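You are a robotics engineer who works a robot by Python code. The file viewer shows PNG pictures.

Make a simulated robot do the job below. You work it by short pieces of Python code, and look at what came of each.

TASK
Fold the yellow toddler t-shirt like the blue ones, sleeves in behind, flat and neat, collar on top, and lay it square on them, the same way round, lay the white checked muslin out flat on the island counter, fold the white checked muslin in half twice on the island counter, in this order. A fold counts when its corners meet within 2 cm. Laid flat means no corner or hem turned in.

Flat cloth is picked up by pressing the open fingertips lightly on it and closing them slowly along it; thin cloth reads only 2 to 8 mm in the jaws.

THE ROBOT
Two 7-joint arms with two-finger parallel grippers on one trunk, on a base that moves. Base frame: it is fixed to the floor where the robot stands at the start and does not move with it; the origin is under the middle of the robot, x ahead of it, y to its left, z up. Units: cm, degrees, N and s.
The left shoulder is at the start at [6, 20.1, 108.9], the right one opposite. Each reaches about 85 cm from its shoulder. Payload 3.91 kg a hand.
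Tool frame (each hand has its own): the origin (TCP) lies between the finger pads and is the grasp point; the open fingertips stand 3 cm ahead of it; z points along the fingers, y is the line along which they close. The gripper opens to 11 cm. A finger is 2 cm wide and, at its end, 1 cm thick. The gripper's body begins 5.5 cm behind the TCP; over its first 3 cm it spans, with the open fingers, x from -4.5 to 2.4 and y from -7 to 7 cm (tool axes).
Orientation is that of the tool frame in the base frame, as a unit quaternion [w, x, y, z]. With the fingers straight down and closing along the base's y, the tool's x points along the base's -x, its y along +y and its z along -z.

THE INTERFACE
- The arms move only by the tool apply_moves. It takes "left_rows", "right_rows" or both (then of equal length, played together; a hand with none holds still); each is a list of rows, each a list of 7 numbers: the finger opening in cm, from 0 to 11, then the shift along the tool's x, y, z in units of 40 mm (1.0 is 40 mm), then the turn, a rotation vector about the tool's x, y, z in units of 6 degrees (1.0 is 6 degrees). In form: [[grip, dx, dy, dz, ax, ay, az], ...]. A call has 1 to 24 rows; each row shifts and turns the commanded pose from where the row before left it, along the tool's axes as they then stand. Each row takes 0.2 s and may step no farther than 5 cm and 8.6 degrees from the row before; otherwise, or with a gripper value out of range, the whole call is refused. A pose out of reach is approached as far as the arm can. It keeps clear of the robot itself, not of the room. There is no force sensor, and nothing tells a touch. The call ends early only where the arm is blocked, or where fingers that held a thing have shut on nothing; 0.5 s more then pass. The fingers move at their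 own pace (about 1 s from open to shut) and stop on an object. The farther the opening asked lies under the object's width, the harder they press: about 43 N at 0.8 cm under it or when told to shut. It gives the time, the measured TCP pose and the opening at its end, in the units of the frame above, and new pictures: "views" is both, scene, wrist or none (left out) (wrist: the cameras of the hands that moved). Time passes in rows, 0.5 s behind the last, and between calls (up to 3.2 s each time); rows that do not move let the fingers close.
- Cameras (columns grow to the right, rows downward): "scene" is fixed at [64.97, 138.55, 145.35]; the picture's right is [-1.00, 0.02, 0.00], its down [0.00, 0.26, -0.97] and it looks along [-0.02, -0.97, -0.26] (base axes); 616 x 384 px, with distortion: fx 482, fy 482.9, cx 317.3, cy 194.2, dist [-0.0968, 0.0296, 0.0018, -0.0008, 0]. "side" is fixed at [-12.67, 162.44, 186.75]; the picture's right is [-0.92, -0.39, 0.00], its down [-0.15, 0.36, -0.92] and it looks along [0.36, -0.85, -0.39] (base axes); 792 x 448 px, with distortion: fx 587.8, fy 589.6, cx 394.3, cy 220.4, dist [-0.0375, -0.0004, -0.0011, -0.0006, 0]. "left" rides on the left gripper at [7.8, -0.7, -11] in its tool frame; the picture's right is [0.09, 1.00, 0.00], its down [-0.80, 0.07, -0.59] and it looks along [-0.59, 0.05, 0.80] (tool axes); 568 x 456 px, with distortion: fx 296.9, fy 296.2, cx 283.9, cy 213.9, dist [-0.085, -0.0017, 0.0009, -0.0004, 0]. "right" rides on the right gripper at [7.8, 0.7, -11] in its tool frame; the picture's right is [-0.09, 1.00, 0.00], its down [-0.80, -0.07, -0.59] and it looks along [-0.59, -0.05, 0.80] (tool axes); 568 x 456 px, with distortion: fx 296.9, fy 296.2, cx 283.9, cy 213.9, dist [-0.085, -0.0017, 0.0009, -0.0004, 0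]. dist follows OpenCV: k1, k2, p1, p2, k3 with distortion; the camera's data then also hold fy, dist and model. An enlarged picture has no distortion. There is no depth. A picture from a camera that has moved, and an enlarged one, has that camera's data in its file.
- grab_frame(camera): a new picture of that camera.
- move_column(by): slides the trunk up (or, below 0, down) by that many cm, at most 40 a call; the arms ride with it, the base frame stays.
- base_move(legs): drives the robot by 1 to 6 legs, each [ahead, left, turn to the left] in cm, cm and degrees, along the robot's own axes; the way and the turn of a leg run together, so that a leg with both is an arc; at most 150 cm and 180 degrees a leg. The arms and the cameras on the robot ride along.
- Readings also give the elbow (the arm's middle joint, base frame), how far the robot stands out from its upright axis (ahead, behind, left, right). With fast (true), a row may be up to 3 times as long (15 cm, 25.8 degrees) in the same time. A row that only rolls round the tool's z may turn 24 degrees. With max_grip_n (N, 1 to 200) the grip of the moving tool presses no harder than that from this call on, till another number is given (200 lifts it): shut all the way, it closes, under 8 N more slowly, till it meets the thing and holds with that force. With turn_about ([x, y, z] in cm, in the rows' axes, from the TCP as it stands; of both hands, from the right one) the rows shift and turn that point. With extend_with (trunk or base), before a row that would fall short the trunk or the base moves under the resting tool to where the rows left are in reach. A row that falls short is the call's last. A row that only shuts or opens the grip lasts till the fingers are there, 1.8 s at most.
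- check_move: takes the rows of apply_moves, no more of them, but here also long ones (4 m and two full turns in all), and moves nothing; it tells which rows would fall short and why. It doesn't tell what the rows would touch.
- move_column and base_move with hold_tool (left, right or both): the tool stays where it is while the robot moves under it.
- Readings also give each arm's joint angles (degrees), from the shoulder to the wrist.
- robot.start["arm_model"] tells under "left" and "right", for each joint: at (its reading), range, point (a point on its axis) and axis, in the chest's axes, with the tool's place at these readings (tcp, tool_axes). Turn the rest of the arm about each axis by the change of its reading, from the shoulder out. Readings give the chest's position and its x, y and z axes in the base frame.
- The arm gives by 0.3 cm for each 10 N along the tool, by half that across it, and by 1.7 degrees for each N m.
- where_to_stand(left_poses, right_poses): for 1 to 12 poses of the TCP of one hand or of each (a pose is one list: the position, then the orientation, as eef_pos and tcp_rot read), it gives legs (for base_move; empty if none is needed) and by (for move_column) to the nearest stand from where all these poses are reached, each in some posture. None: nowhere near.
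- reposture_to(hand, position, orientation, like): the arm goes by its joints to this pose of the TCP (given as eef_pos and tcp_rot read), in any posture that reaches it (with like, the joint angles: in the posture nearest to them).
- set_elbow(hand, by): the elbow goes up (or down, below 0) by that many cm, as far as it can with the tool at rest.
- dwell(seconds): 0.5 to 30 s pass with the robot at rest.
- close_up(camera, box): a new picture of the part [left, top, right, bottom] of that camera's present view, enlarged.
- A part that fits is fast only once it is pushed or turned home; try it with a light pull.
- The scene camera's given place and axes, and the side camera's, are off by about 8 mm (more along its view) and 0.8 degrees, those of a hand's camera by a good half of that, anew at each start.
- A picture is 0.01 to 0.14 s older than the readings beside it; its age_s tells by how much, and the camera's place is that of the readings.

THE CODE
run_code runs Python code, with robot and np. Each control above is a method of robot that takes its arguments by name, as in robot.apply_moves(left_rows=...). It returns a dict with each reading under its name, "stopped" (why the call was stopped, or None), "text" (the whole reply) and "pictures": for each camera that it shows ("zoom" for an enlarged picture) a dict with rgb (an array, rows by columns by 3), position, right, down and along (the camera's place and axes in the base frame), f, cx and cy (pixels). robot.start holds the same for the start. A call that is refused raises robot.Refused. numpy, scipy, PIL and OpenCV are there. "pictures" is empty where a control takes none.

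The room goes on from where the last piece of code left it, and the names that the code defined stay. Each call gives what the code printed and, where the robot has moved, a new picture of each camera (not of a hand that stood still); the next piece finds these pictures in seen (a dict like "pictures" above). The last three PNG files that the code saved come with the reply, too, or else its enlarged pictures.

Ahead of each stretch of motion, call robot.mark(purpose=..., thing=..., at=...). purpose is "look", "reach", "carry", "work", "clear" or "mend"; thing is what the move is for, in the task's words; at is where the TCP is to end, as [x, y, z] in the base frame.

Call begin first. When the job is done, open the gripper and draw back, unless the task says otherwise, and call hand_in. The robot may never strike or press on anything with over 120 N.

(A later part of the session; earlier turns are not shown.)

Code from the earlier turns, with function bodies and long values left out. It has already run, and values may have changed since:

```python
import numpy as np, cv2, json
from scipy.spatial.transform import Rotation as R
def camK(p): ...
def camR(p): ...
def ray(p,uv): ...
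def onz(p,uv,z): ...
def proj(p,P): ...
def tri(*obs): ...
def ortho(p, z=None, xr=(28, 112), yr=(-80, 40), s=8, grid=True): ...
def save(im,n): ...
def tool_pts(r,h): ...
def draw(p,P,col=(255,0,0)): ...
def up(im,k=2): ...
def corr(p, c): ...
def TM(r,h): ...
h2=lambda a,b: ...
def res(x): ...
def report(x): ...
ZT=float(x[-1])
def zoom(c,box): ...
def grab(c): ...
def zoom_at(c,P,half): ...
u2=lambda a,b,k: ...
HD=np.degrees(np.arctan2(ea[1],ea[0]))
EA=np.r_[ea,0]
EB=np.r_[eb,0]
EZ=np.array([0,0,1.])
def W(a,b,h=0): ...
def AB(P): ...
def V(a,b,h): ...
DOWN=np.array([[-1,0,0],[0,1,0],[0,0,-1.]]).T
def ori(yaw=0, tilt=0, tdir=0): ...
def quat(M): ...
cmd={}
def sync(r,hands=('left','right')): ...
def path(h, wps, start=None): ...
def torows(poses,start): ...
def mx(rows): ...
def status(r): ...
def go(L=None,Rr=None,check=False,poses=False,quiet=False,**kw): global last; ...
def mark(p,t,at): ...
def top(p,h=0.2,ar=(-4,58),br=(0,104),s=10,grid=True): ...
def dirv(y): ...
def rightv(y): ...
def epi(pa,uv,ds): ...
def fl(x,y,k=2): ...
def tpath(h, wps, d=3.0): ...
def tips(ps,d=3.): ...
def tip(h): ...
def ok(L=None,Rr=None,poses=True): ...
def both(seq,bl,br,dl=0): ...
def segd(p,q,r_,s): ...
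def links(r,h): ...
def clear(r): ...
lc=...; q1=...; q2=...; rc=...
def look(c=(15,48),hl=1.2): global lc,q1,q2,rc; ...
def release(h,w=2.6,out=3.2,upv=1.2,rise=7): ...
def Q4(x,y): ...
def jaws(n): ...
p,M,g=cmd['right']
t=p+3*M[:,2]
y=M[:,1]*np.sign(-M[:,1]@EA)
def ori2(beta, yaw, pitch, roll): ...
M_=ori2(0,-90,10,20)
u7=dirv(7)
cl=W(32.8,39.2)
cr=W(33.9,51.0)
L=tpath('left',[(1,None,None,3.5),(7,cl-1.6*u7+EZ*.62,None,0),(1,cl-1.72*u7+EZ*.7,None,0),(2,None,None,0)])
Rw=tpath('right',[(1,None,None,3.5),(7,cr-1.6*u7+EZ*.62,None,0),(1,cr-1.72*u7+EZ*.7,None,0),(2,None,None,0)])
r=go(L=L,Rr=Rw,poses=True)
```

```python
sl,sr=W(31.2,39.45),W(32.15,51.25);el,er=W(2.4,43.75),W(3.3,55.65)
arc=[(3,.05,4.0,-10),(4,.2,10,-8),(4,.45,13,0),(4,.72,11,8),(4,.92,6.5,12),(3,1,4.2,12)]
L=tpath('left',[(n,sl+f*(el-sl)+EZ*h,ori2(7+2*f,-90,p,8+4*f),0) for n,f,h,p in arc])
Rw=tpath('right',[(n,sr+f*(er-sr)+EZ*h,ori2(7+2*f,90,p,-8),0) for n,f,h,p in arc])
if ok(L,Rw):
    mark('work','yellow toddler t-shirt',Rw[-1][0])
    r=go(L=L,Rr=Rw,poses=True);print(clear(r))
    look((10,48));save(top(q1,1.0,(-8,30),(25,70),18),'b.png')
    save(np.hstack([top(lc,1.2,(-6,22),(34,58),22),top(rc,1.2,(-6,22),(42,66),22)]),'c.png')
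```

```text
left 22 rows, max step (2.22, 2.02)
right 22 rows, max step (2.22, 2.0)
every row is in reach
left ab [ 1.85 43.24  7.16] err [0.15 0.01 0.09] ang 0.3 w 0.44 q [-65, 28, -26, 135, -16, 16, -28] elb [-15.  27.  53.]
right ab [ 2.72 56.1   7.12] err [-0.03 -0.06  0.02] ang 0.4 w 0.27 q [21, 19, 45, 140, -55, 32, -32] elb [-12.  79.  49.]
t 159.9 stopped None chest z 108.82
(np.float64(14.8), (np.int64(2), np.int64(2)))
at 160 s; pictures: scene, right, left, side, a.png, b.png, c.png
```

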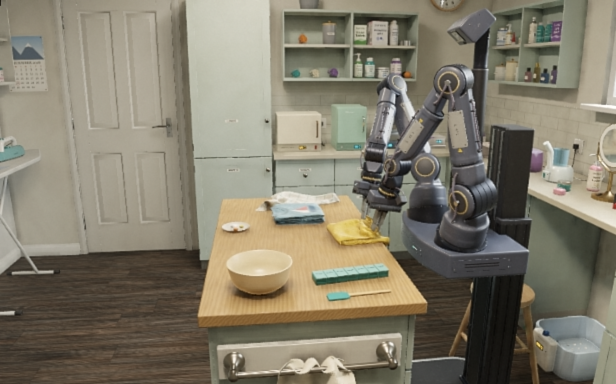

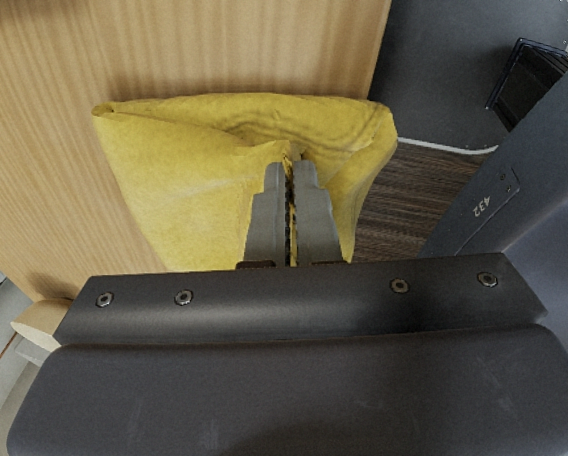

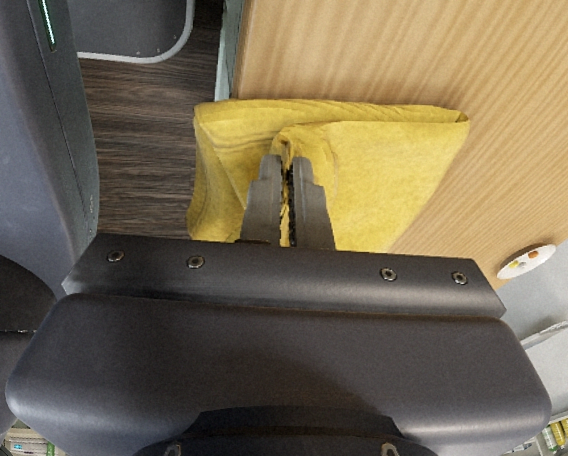

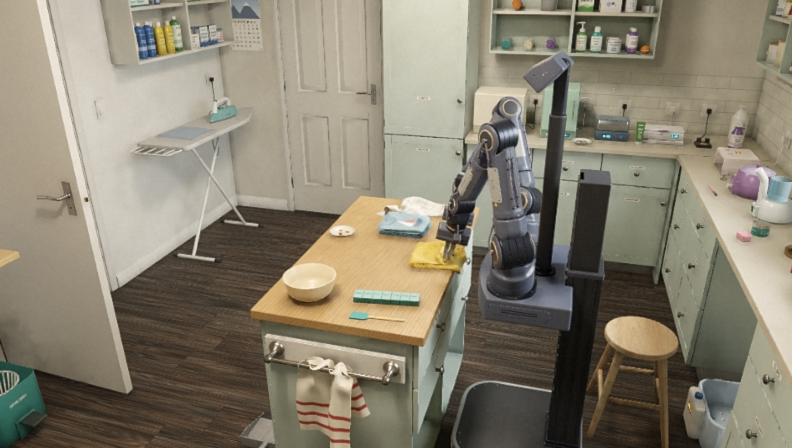

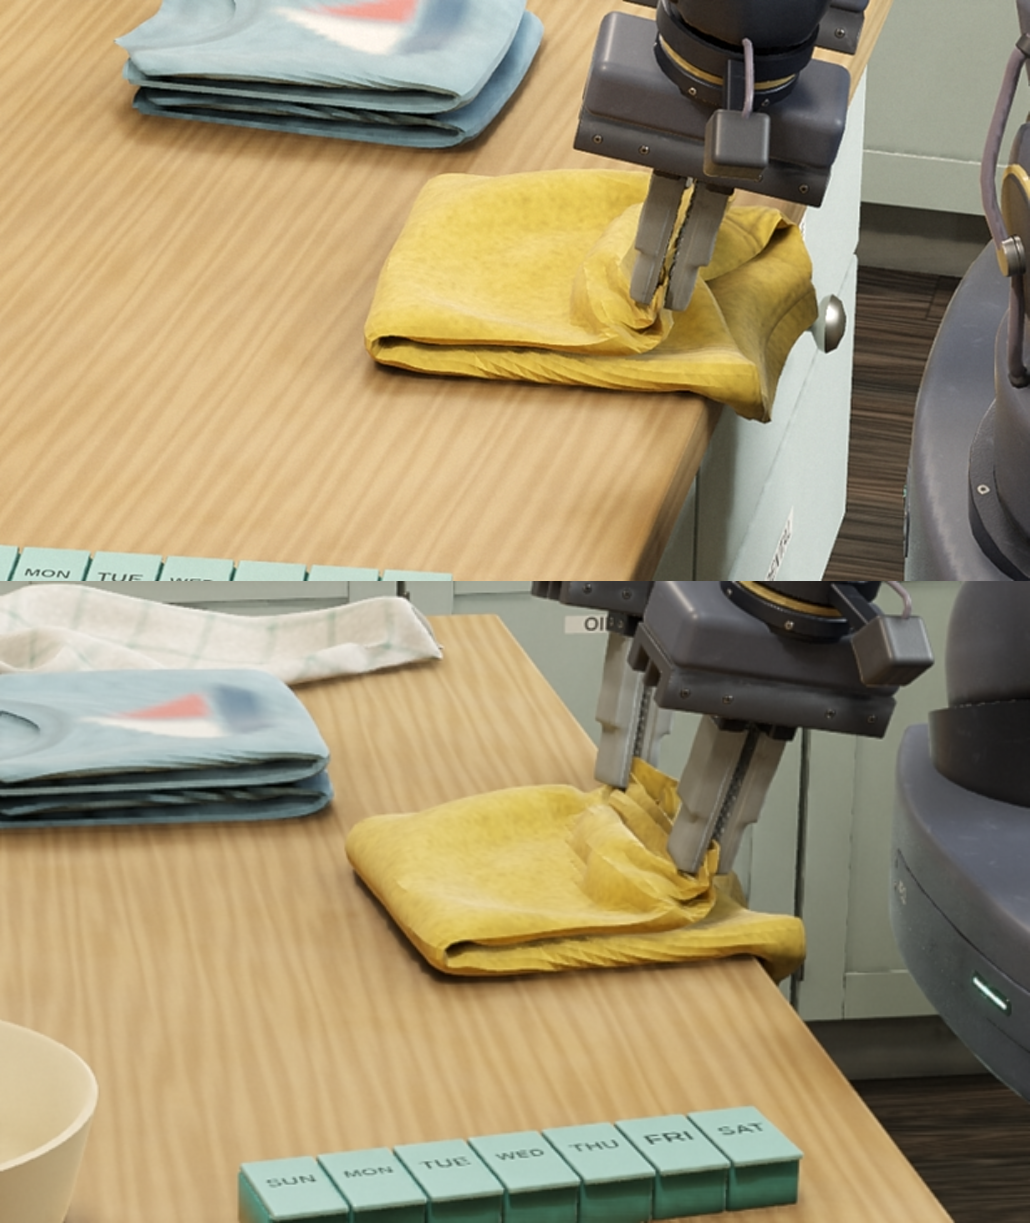

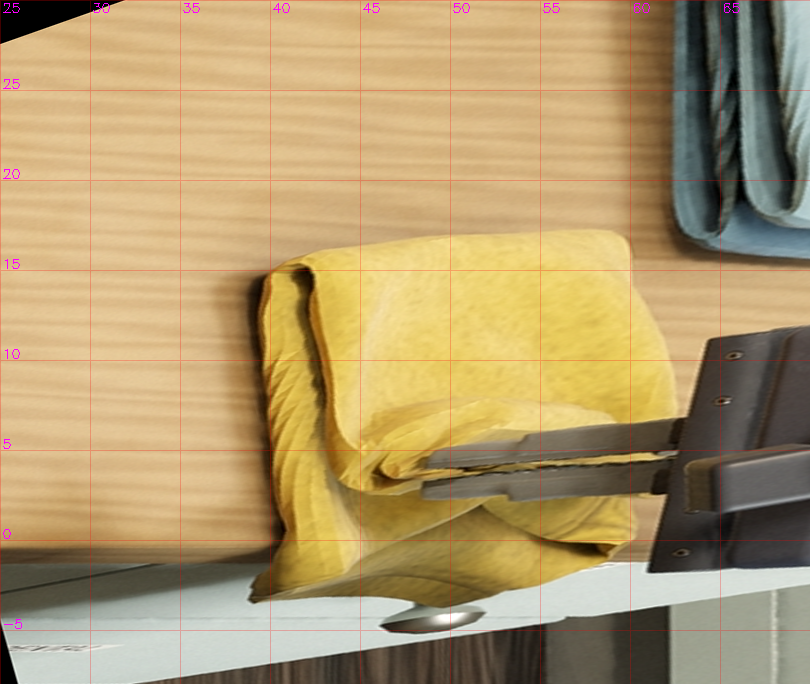

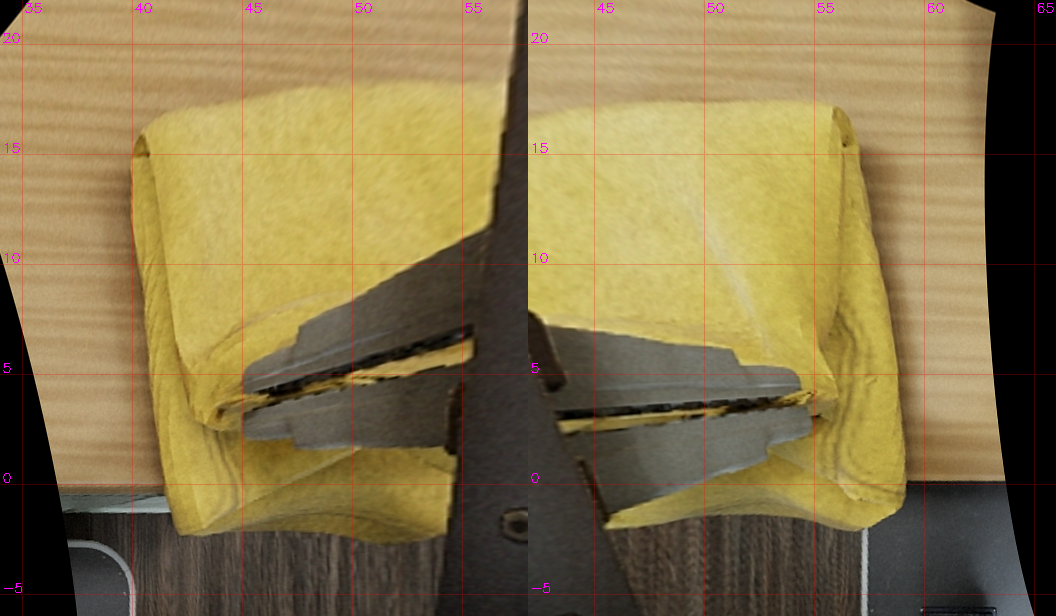

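```python
def sweep(F,Ns,beta,yaw,roll,thick=0):
    # F: inner corner of the far (anchor) fingertip; Ns: (rows, distance of the near fingertip's inner corner back along the strip, its height)
    u=dirv(beta);out=[]
    for n,d,h,g in Ns:
        dh=F[2]-ZT-h;w=np.hypot(d,dh);pitch=np.degrees(np.arctan2(dh,d))
        out.append((n,F-u*d/2-EZ*dh/2,ori2(beta,yaw,pitch,roll),w if g is None else g))
    return out
mark('work','yellow toddler t-shirt',cmd['right'][0])
r=robot.move_column(by=-13,hold_tool='both');last=r;print(r['text']);status(r);print(clear(r),tip('left'),tip('right'))
```

```text
time_s: 162.6
left_eef_pos: [42.72, -13.14, 96.06]
left_tcp_rot: [0.147, 0.61, 0.779, 0.019]
left_gripper_width: 0.44
left_joint angles: [-74.0, 8.3, -27.2, 122.8, -16.9, 48.5, -26.7]
left_elbow: [17.9, 10.3, 128.9]
right_eef_pos: [45.07, -25.8, 96.04]
right_tcp_rot: [-0.124, 0.793, -0.596, 0.006]
right_gripper_width: 0.27
right_joint angles: [31.6, -9.0, 55.7, 126.8, -7.4, 53.2, -73.3]
right_elbow: [18.3, -46.2, 128.2]
trunk travel left (down, up): [-40.3, 18.7]
robot x, y, heading: [13.79, -17.78, 6.4]
stands out: [35.0, 29.0, 35.0, 36.0]
chest position: [13.66, -17.54, 95.86]
chest axes: [[0.9938, 0.1112, -0.0007], [-0.1112, 0.9938, 0.0002], [0.0007, -0.0001, 1.0]]
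left ab [ 1.81 43.28  7.28] err [0.11 0.05 0.21] ang 0.4 w 0.44 q [-74, 8, -27, 123, -17, 48, -27] elb [-20.  17.  40.]
right ab [ 2.71 56.12  7.26] err [-0.05 -0.04  0.16] ang 0.3 w 0.27 q [32, -9, 56, 127, -7, 53, -73] elb [-26.  73.  39.]
t 162.6 stopped None chest z 95.86
(np.float64(14.8), (np.int64(2), np.int64(2))) [ 2.51 43.81  4.41] [ 3.24 55.61  4.35]
at 163 s; pictures: scene, side
```

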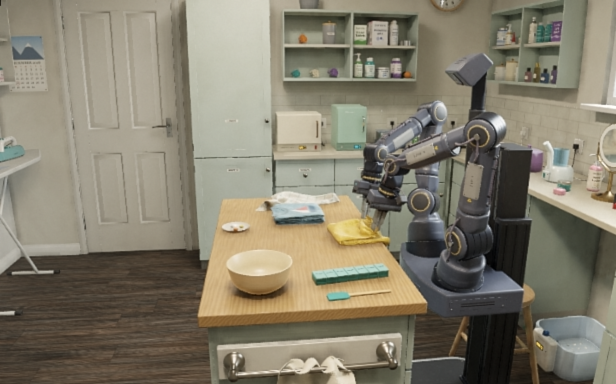

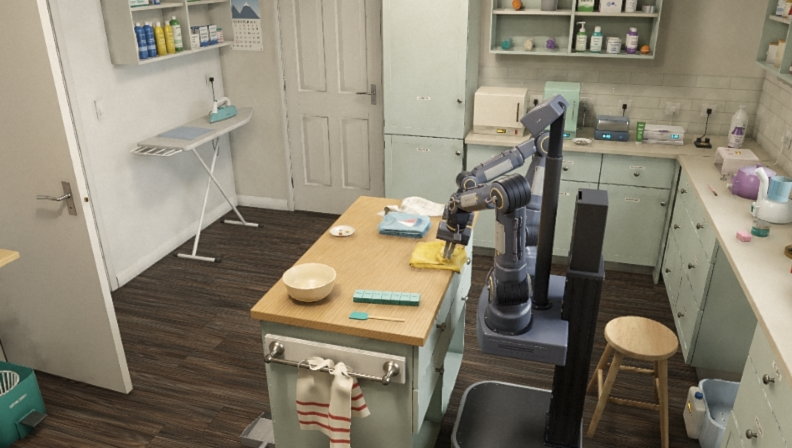

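```python
L=tpath('left',[(3,W(1.1,44.2,3.0),ori2(9,-90,3,13),0),(4,W(1.6,44.1,1.35),ori2(9,-90,-6,13),0)])
Rw=tpath('right',[(3,W(2.0,56.1,3.0),ori2(9,90,3,-8),0),(4,W(2.5,56.0,1.3),ori2(9,90,-6,-8),0)])
mark('work','yellow toddler t-shirt',Rw[-1][0])
r=go(L=L,Rr=Rw,poses=True)
FL=W(1.8,44.07,1.35);FR=W(2.65,55.97,1.3)
SMOOTH=False
L=tpath('left',sweep(FL,[(1,.4,1.39,1.0),(6,6.1,2.0,6.6),(1,6.6,2.0,None)],9,-90,13))
Rw=tpath('right',sweep(FR,[(1,.3,1.33,1.0),(6,6.1,1.95,6.6),(1,6.6,1.95,None)],9,90,-8))
SMOOTH=True
r=go(L=L,Rr=Rw,poses=True)
look((8,48))
lc=grab('left');rc=grab('right');save(np.vstack([up(lc['rgb'][40:270,100:480],2.6),up(rc['rgb'][40:270,100:480],2.6)]),'c.png')
```

```text
left ab [ 1.88 43.45  4.47] err [0.09 0.06 0.21] ang 0.4 w 0.44 q [-60, 16, -26, 119, 5, 53, -48] elb [-17.  21.  40.]
right ab [ 2.79 56.35  4.39] err [-0.08 -0.01  0.14] ang 0.4 w 0.27 q [28, 13, 57, 120, -20, 67, -57] elb [-15.  79.  37.]
t 164.4 stopped None chest z 95.87
left ab [-1.09 43.88  4.71] err [0.19 0.01 0.13] ang 0.3 w 6.6 q [-64, 13, -24, 122, 3, 53, -42] elb [-18.  19.  40.]
right ab [-0.27 56.74  4.65] err [-0.01 -0.12  0.07] ang 0.3 w 6.56 q [32, 4, 59, 125, -13, 66, -63] elb [-19.  77.  38.]
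t 166.5 stopped None chest z 95.87
at 166 s; pictures: scene, right, left, side, a.png, c.png
```

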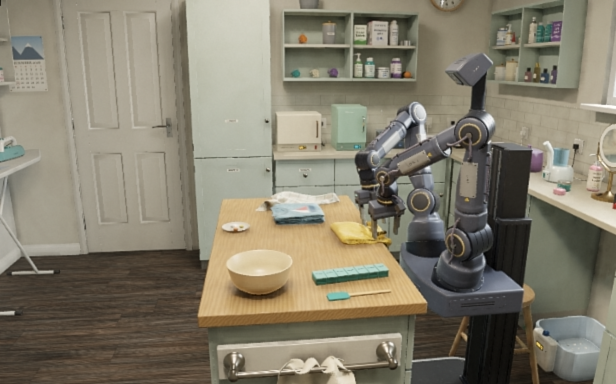

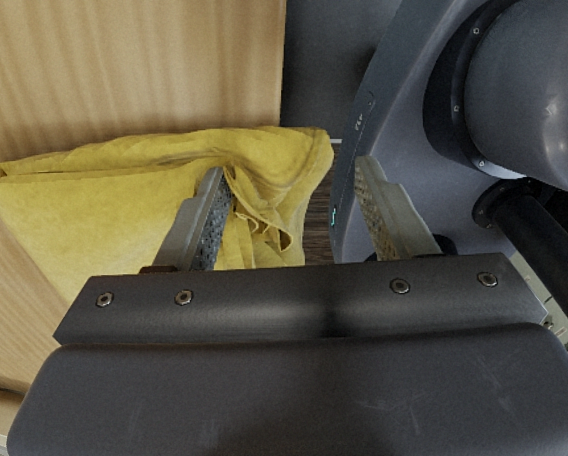

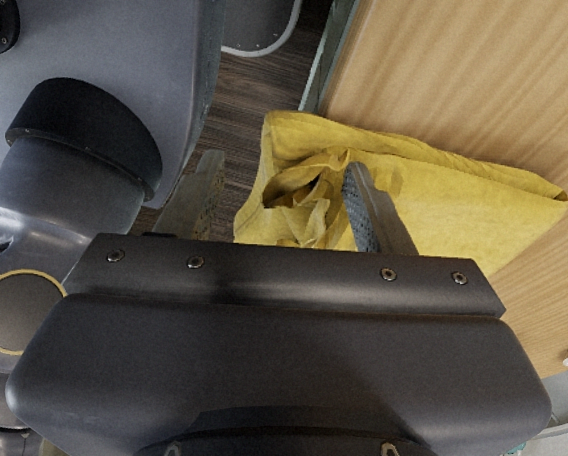

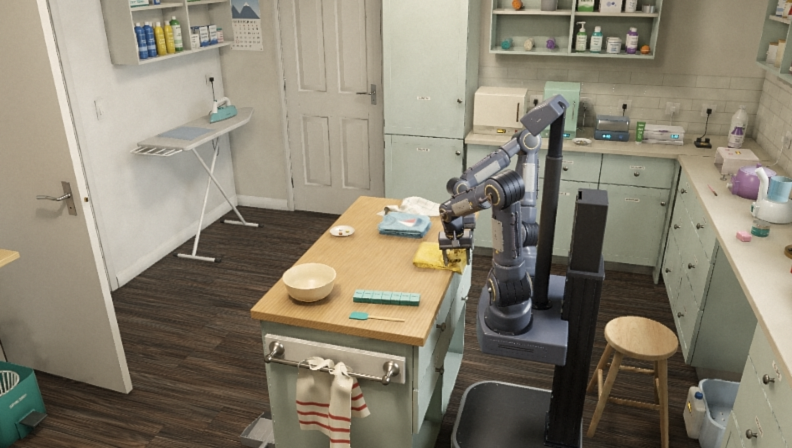

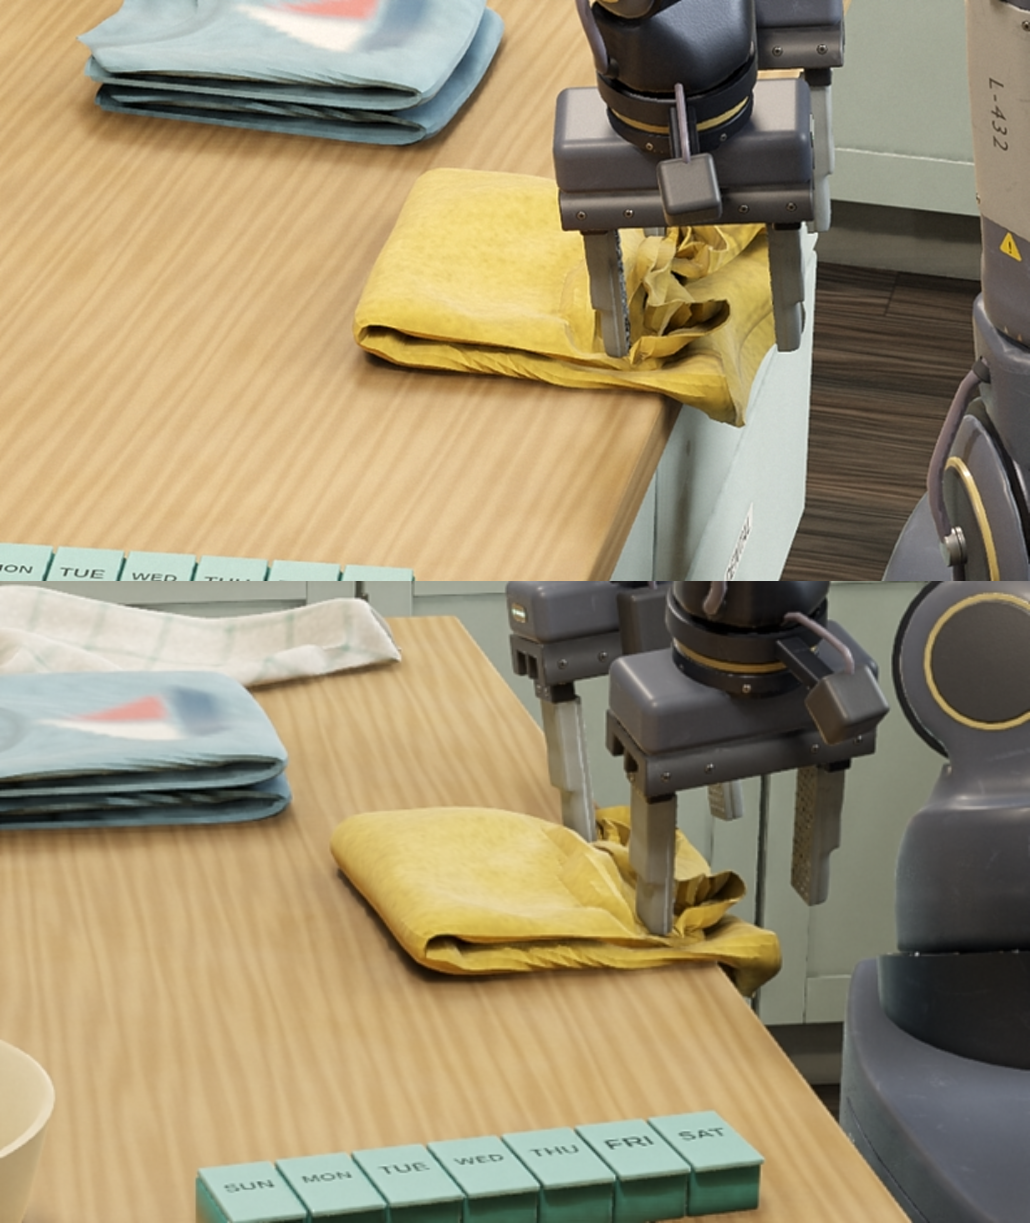

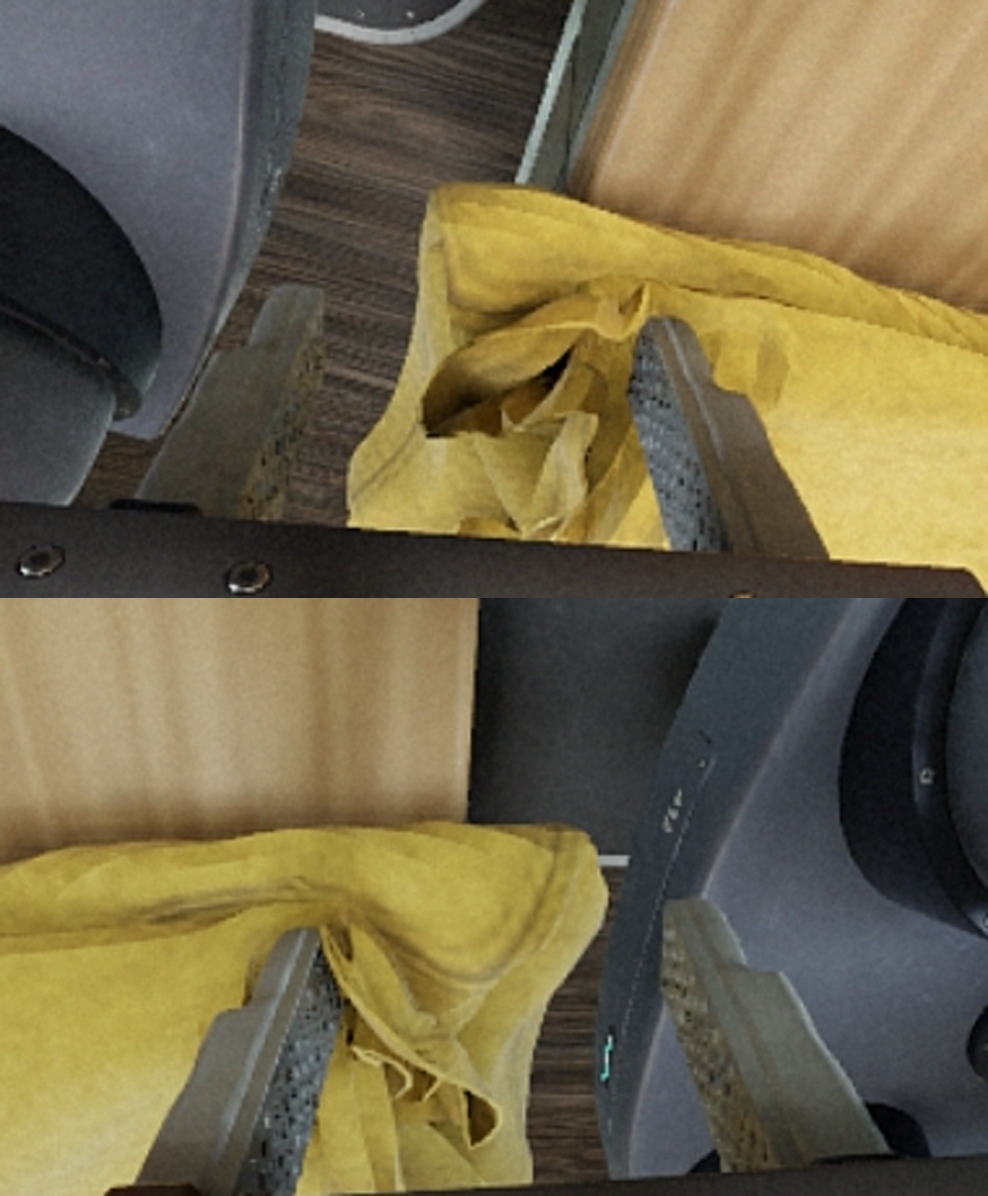

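```python
l3=zoom('left',[230,100,400,250]);r3=zoom('right',[170,120,340,270])
save(up(l3['rgb'],1.8),'a.png');save(up(r3['rgb'],1.8),'b.png')
q3=zoom_at('side',W(3,47,1),6);q4=zoom_at('scene',W(3,47,1),6);save(np.vstack([up(q3['rgb'],1.3),cv2.resize(q4['rgb'],(1030,642))]),'c.png')
```

```text
at 166 s; pictures: a.png, b.png, c.png
```

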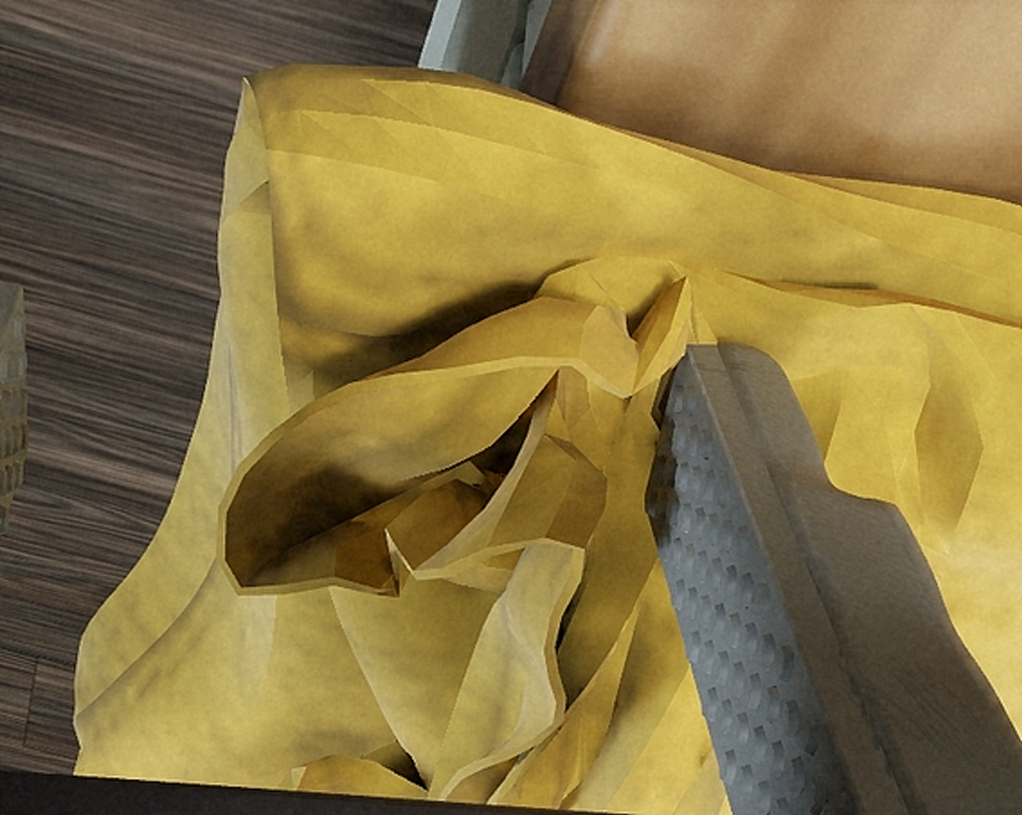

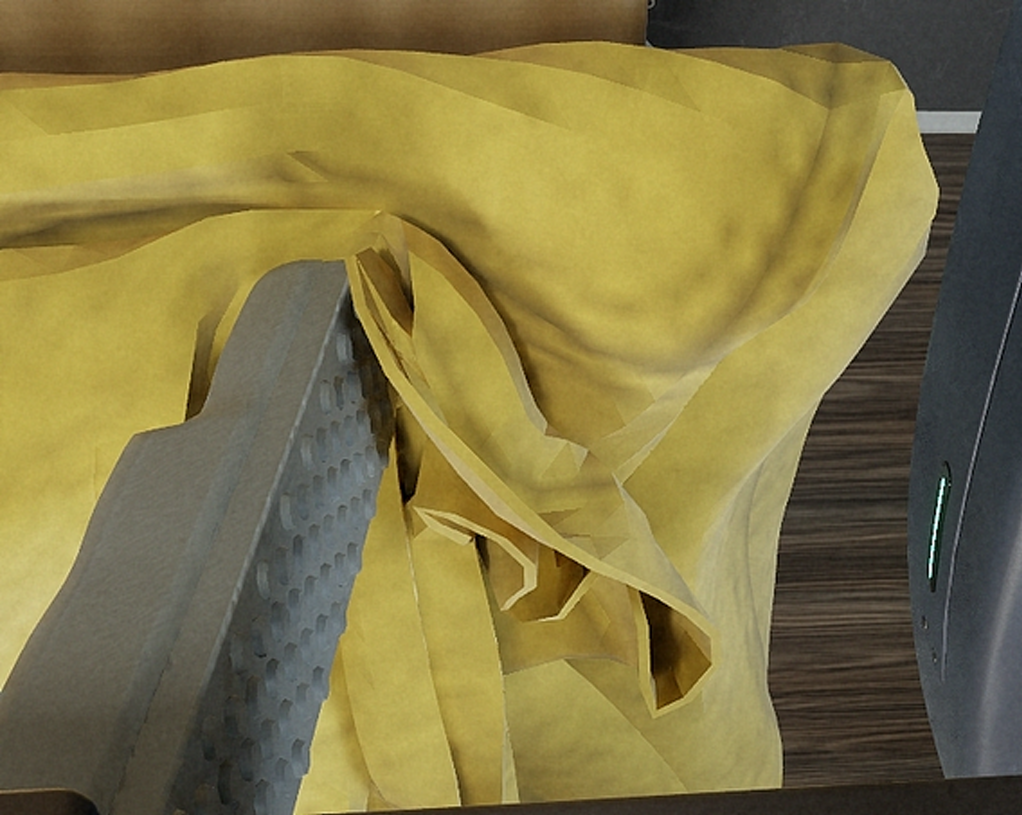

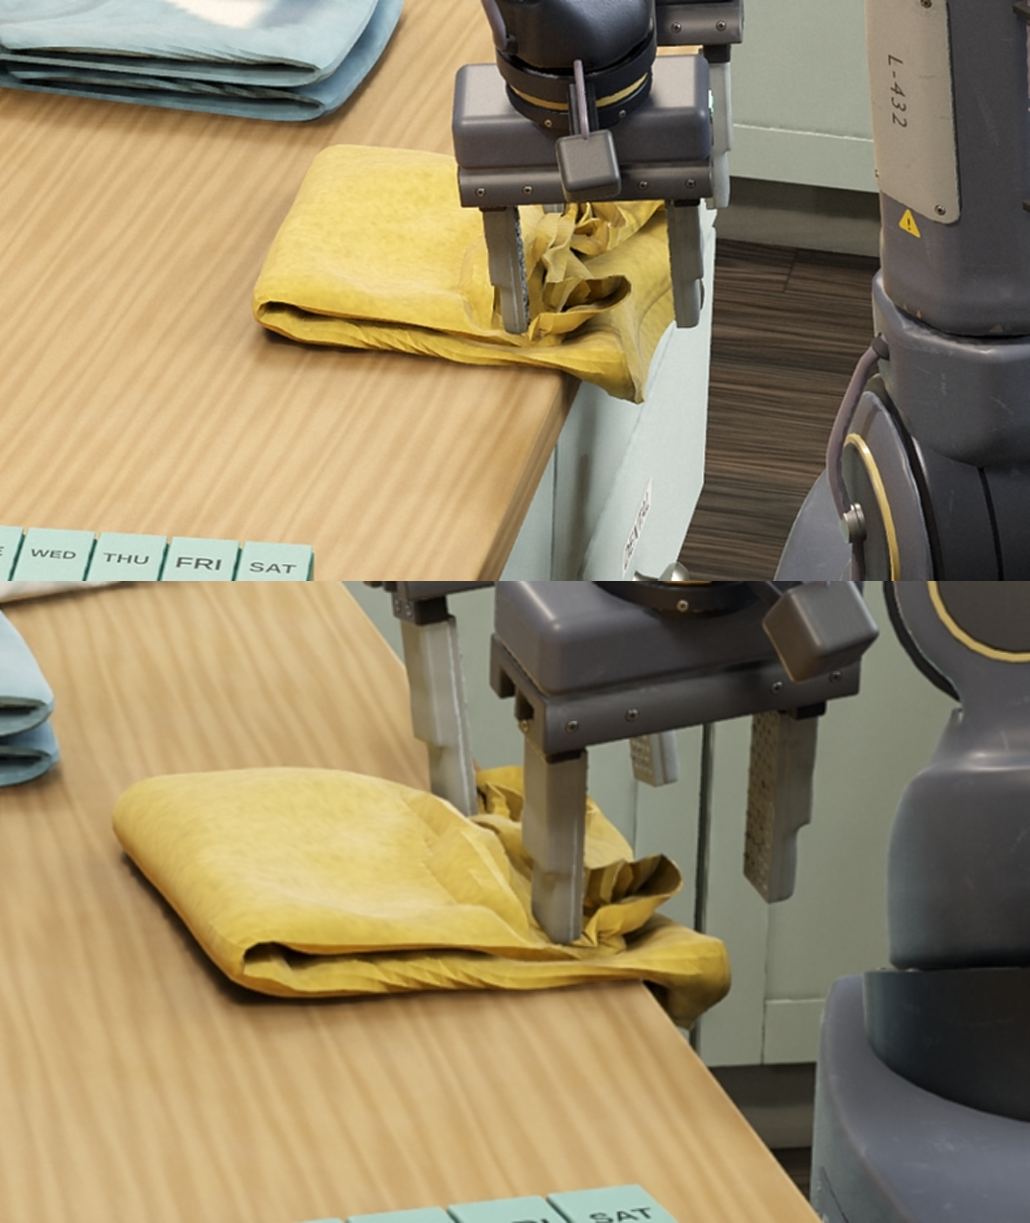

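```python
pL=cmd['left'][0];pR=cmd['right'][0]
mark('mend','yellow toddler t-shirt',pR+V(2,0,4.5))
r=go(L=[(2,pL+V(.1,0,2),None,6.6),(3,pL+V(2,-.3,4.5),None,6.6)],Rr=[(2,pR+V(.1,0,2),None,6.6),(3,pR+V(2,-.3,4.5),None,6.6)])
l3=zoom('left',[190,60,420,250]);r3=zoom('right',[150,70,380,260])
save(np.vstack([up(l3['rgb'],1.5),up(r3['rgb'],1.5)]),'a.png')
q3=zoom_at('side',W(3,47,1),6);q4=zoom_at('scene',W(3,47,1),6);save(np.vstack([up(q3['rgb'],1.3),cv2.resize(q4['rgb'],(1030,642))]),'c.png')
```

```text
left ab [ 0.91 43.61  9.12] err [0.19 0.03 0.04] ang 0.4 w 6.6 q [-63, 11, -24, 114, 2, 62, -42] elb [-19.  18.  40.]
right ab [ 1.75 56.55  9.08] err [ 0.   -0.01 -0.  ] ang 0.4 w 6.56 q [30, 4, 59, 116, -12, 75, -63] elb [-20.  77.  38.]
t 168.5 stopped None chest z 95.87
at 169 s; pictures: scene, right, left, side, a.png, c.png
```

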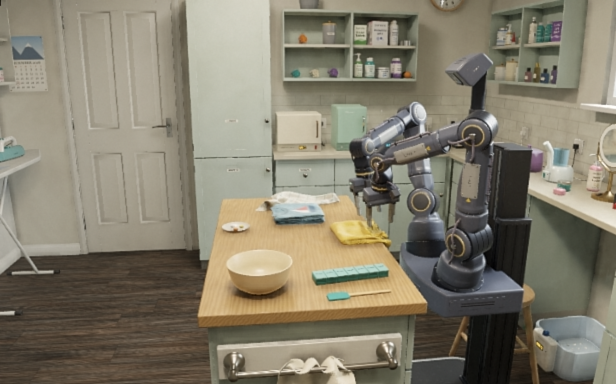

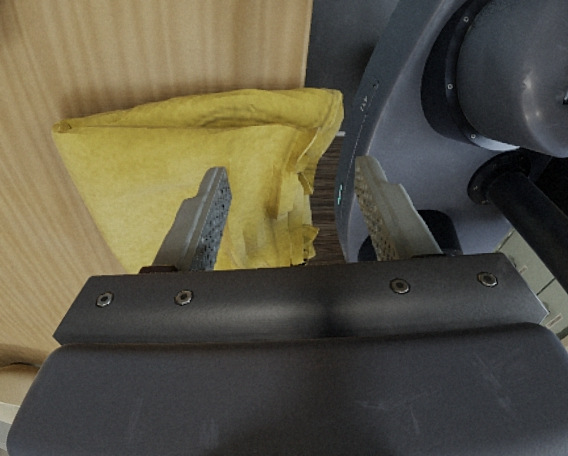

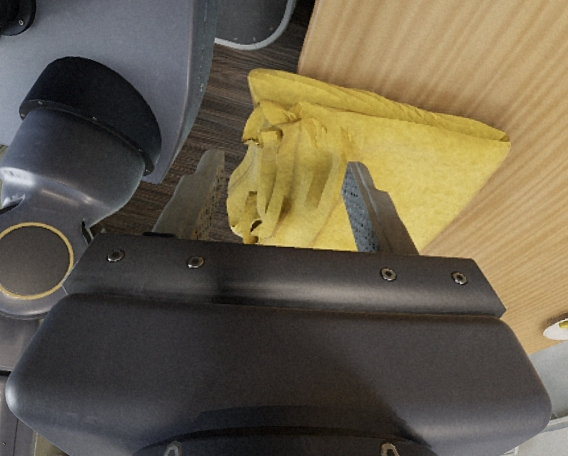

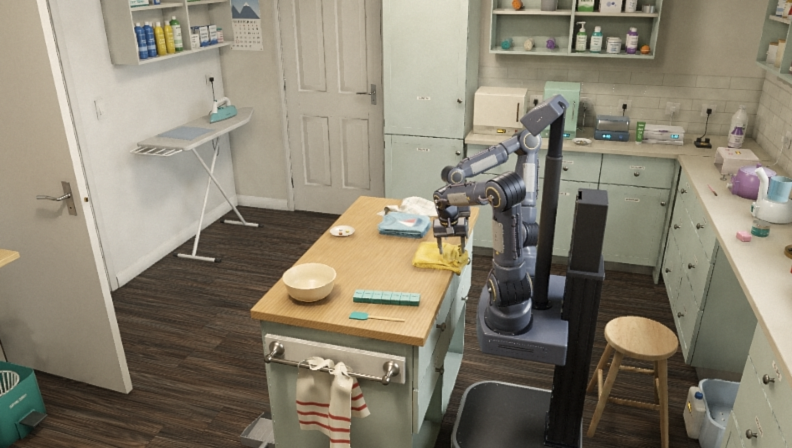

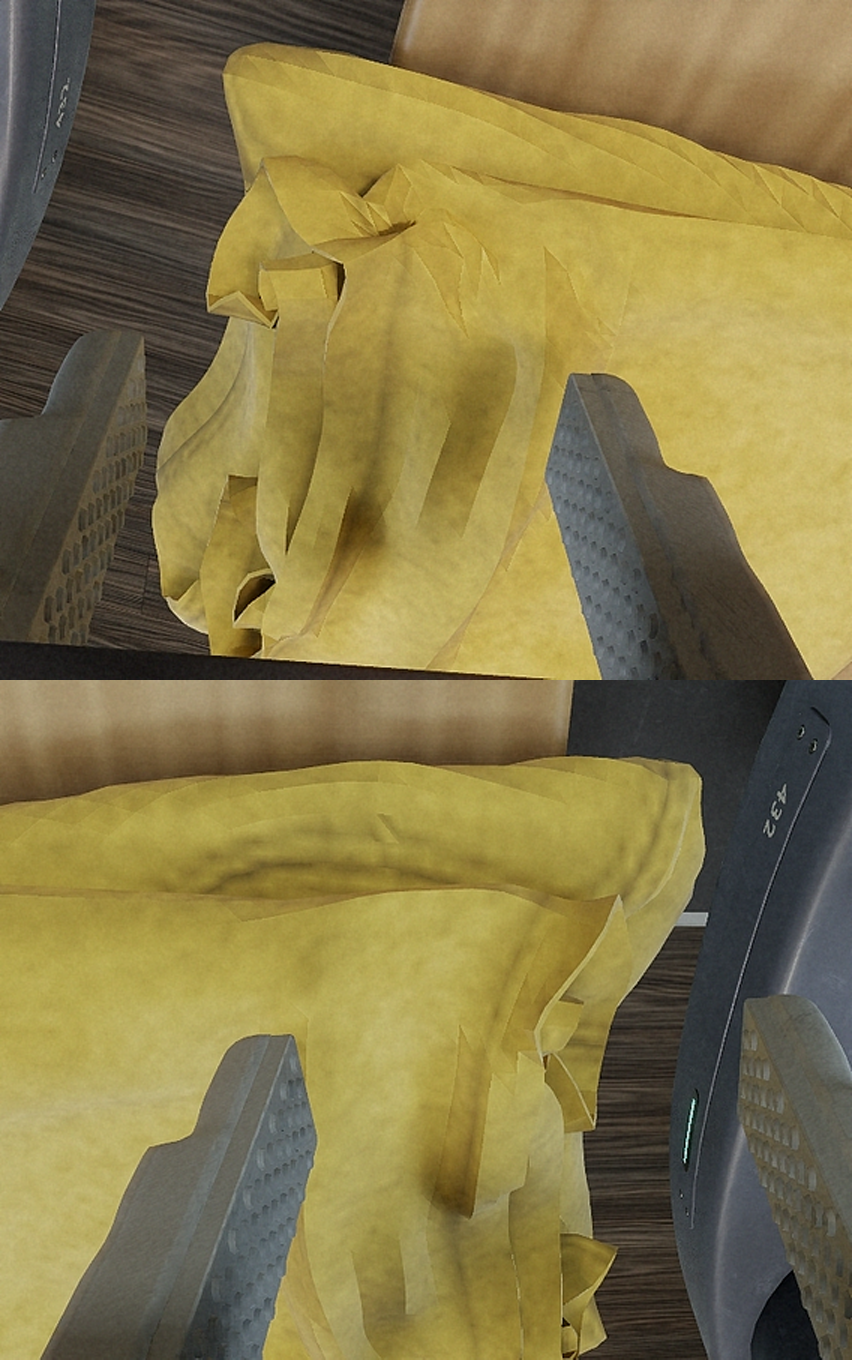

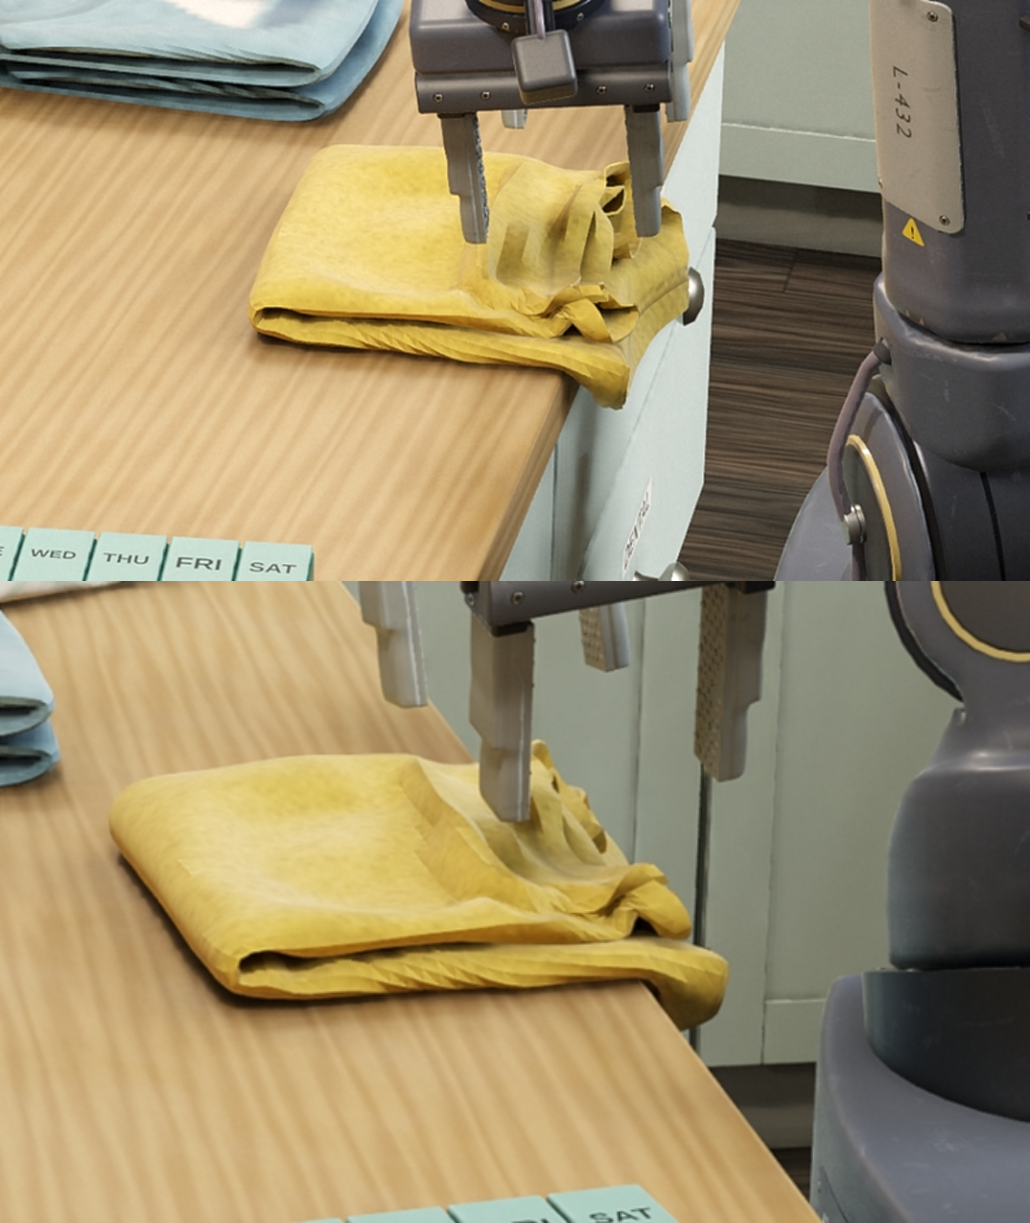

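```python
lc=grab('left');rc=grab('right')
save(np.hstack([top(lc,2.0,(-6,20),(36,62),22),top(rc,2.0,(-6,20),(38,64),22)]),'a.png')
def T3(n,*obs): X,e=tri(*obs);print(n,AB(X),e);return X
T3('L sh loop top',(l3,u2(228,62,1.5)),(q3,u2(629,362,1.3)),(q4,Q4(724,962)))
T3('L low',(q3,u2(620,407,1.3)),(q4,Q4(700,1025)))
T3('L hem flap',(l3,u2(210,310,1.5)),(q3,u2(637,309,1.3)))
T3('R hem corner',(r3,u2(620,897-680,1.5)),(q3,u2(624,160,1.3)),(q4,Q4(540,741)))
T3('R shoulder',(r3,u2(698,770-680,1.5)),(l3,u2(200,625,1.5)))
T3('fold L',(lc,(509,139)),(q3,u2(252,320,1.3)))
for h in(0,1,2,3):print(h,AB(onz(rc,(53,128),ZT+h)),AB(onz(rc,(342,95),ZT+h)),AB(onz(rc,(338,135),ZT+h)))
```

```text
L sh loop top [-2.83 42.28  0.64] [0.1, 0.16, 0.08]
L low [-2.43 43.31 -2.08] [0.03, 0.03]
L hem flap [-2.32 47.56  0.75] [0.0, 0.0]
R hem corner [-0.18 57.7   3.42] [0.37, 0.46, 0.11]
R shoulder [-1.58 59.    1.18] [0.59, 0.59]
fold L [14.21 40.58  1.43] [0.07, 0.07]
0 [16.15 56.33  0.  ] [-2.65 58.42  0.  ] [-2.92 55.51  0.  ]
1 [15.48 56.82  1.  ] [-2.3 58.8  1. ] [-2.55 56.05  1.  ]
2 [14.81 57.31  2.  ] [-1.96 59.18  2.  ] [-2.19 56.58  2.  ]
3 [14.14 57.8   3.  ] [-1.61 59.56  3.  ] [-1.83 57.12  3.  ]
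at 169 s; pictures: a.png
```

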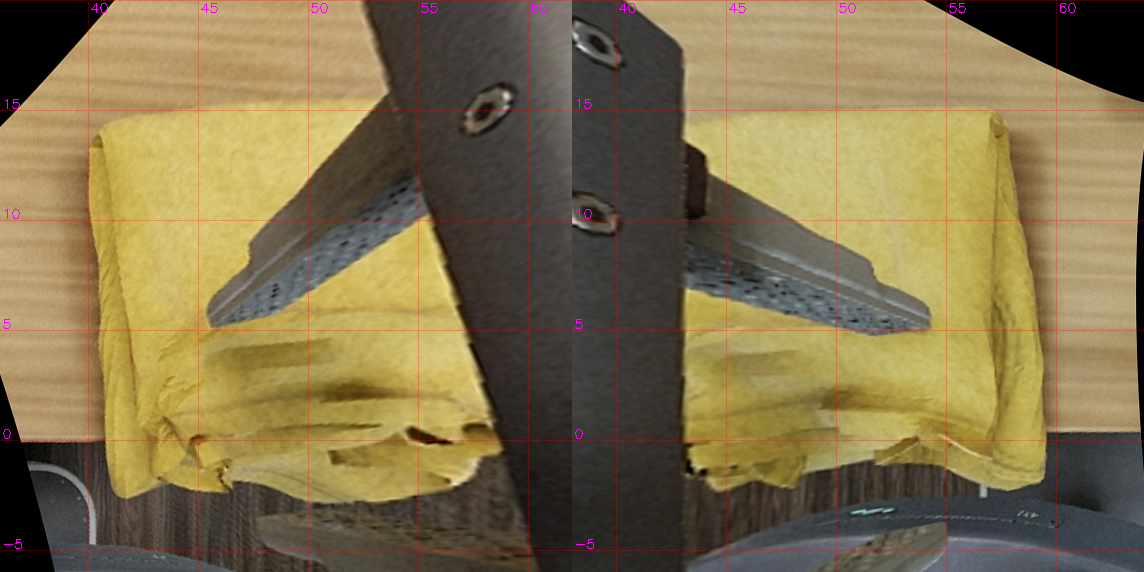

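```python
def NF(n,b,N,F,yaw,roll,g=None,beta=3):
    d=F[0]-N[0];dh=F[1]-N[1];w=np.hypot(d,dh);pitch=np.degrees(np.arctan2(dh,d));am=(N[0]+F[0])/2
    return (n,W(am,b-am*np.tan(np.radians(beta)),(N[1]+F[1])/2),ori2(beta,yaw,pitch,roll),min(w,11) if g is None else g)
mark('reach','yellow toddler t-shirt',W(-1,57,2))
r=robot.move_column(by=-15,hold_tool='both');last=r;status(r);print(clear(r))
ent=[(5,(-5.6,1.0),(2.6,5.4)),(5,(-4.7,-4.5),(2.35,3.9)),(4,(-.7,-4.2),(5.7,3.5))]
L=tpath('left',[NF(n,44.0,N,F,-90,13) for n,N,F in ent]);Rw=tpath('right',[NF(n,56.9,N,F,90,-8) for n,N,F in ent])
ok(L,Rw)
```

```text
left ab [ 0.85 43.62  9.19] err [0.13 0.04 0.11] ang 0.3 w 6.6 q [-69, 8, -24, 90, 1, 90, -35] elb [-20.  17.  25.]
right ab [ 1.69 56.53  9.16] err [-0.06 -0.02  0.08] ang 0.2 w 6.56 q [28, 1, 63, 91, -7, 102, -62] elb [-21.  76.  24.]
t 171.3 stopped None chest z 81.07
(np.float64(14.9), (np.int64(2), np.int64(2)))
left 14 rows, max step (1.26, 6.87)
right 14 rows, max step (1.46, 6.87)
every row is in reach
at 171 s; pictures: scene, side
```

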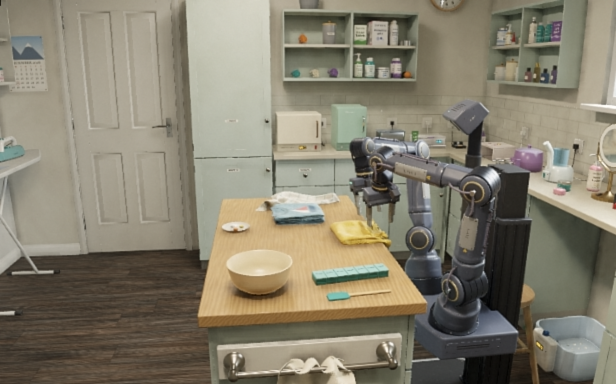

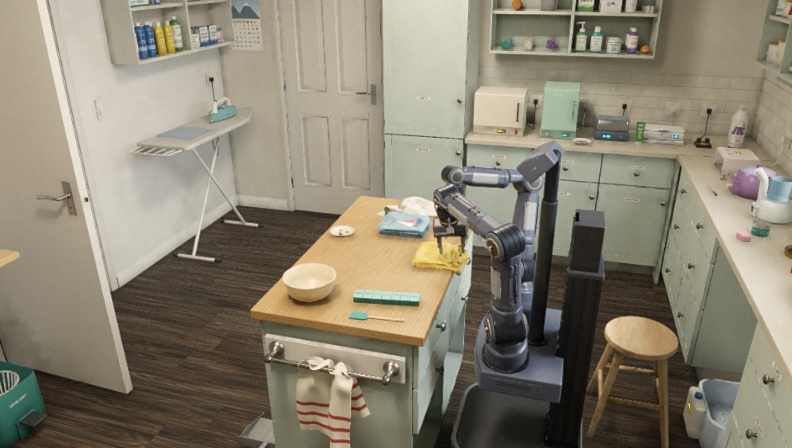

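```python
r=go(L=L,Rr=Rw,poses=True);print(clear(r))
q3=zoom_at('side',W(0,47,1),16);q4=zoom_at('scene',W(0,47,1),14);save(np.vstack([up(q3['rgb'],1.3),cv2.resize(q4['rgb'],(1030,642))]),'c.png')
l3=zoom('left',[120,40,450,260]);r3=zoom('right',[120,40,450,260])
save(np.vstack([up(l3['rgb'],1.5),up(r3['rgb'],1.5)]),'a.png')
```

```text
left ab [ 0.37 43.4   1.6 ] err [0.15 0.09 0.08] ang 0.4 w 10.0 q [-80, -4, -6, 130, -60, 59, 7] elb [-22.  10.  23.]
right ab [ 0.23 57.26  1.49] err [-0.01 -0.05 -0.06] ang 0.3 w 10.0 q [14, -48, 36, 138, 9, 37, -88] elb [-46.  66.  16.]
t 175.3 stopped None chest z 80.82
(np.float64(15.9), (np.int64(2), np.int64(2)))
at 175 s; pictures: scene, right, left, side, c.png, a.png
```

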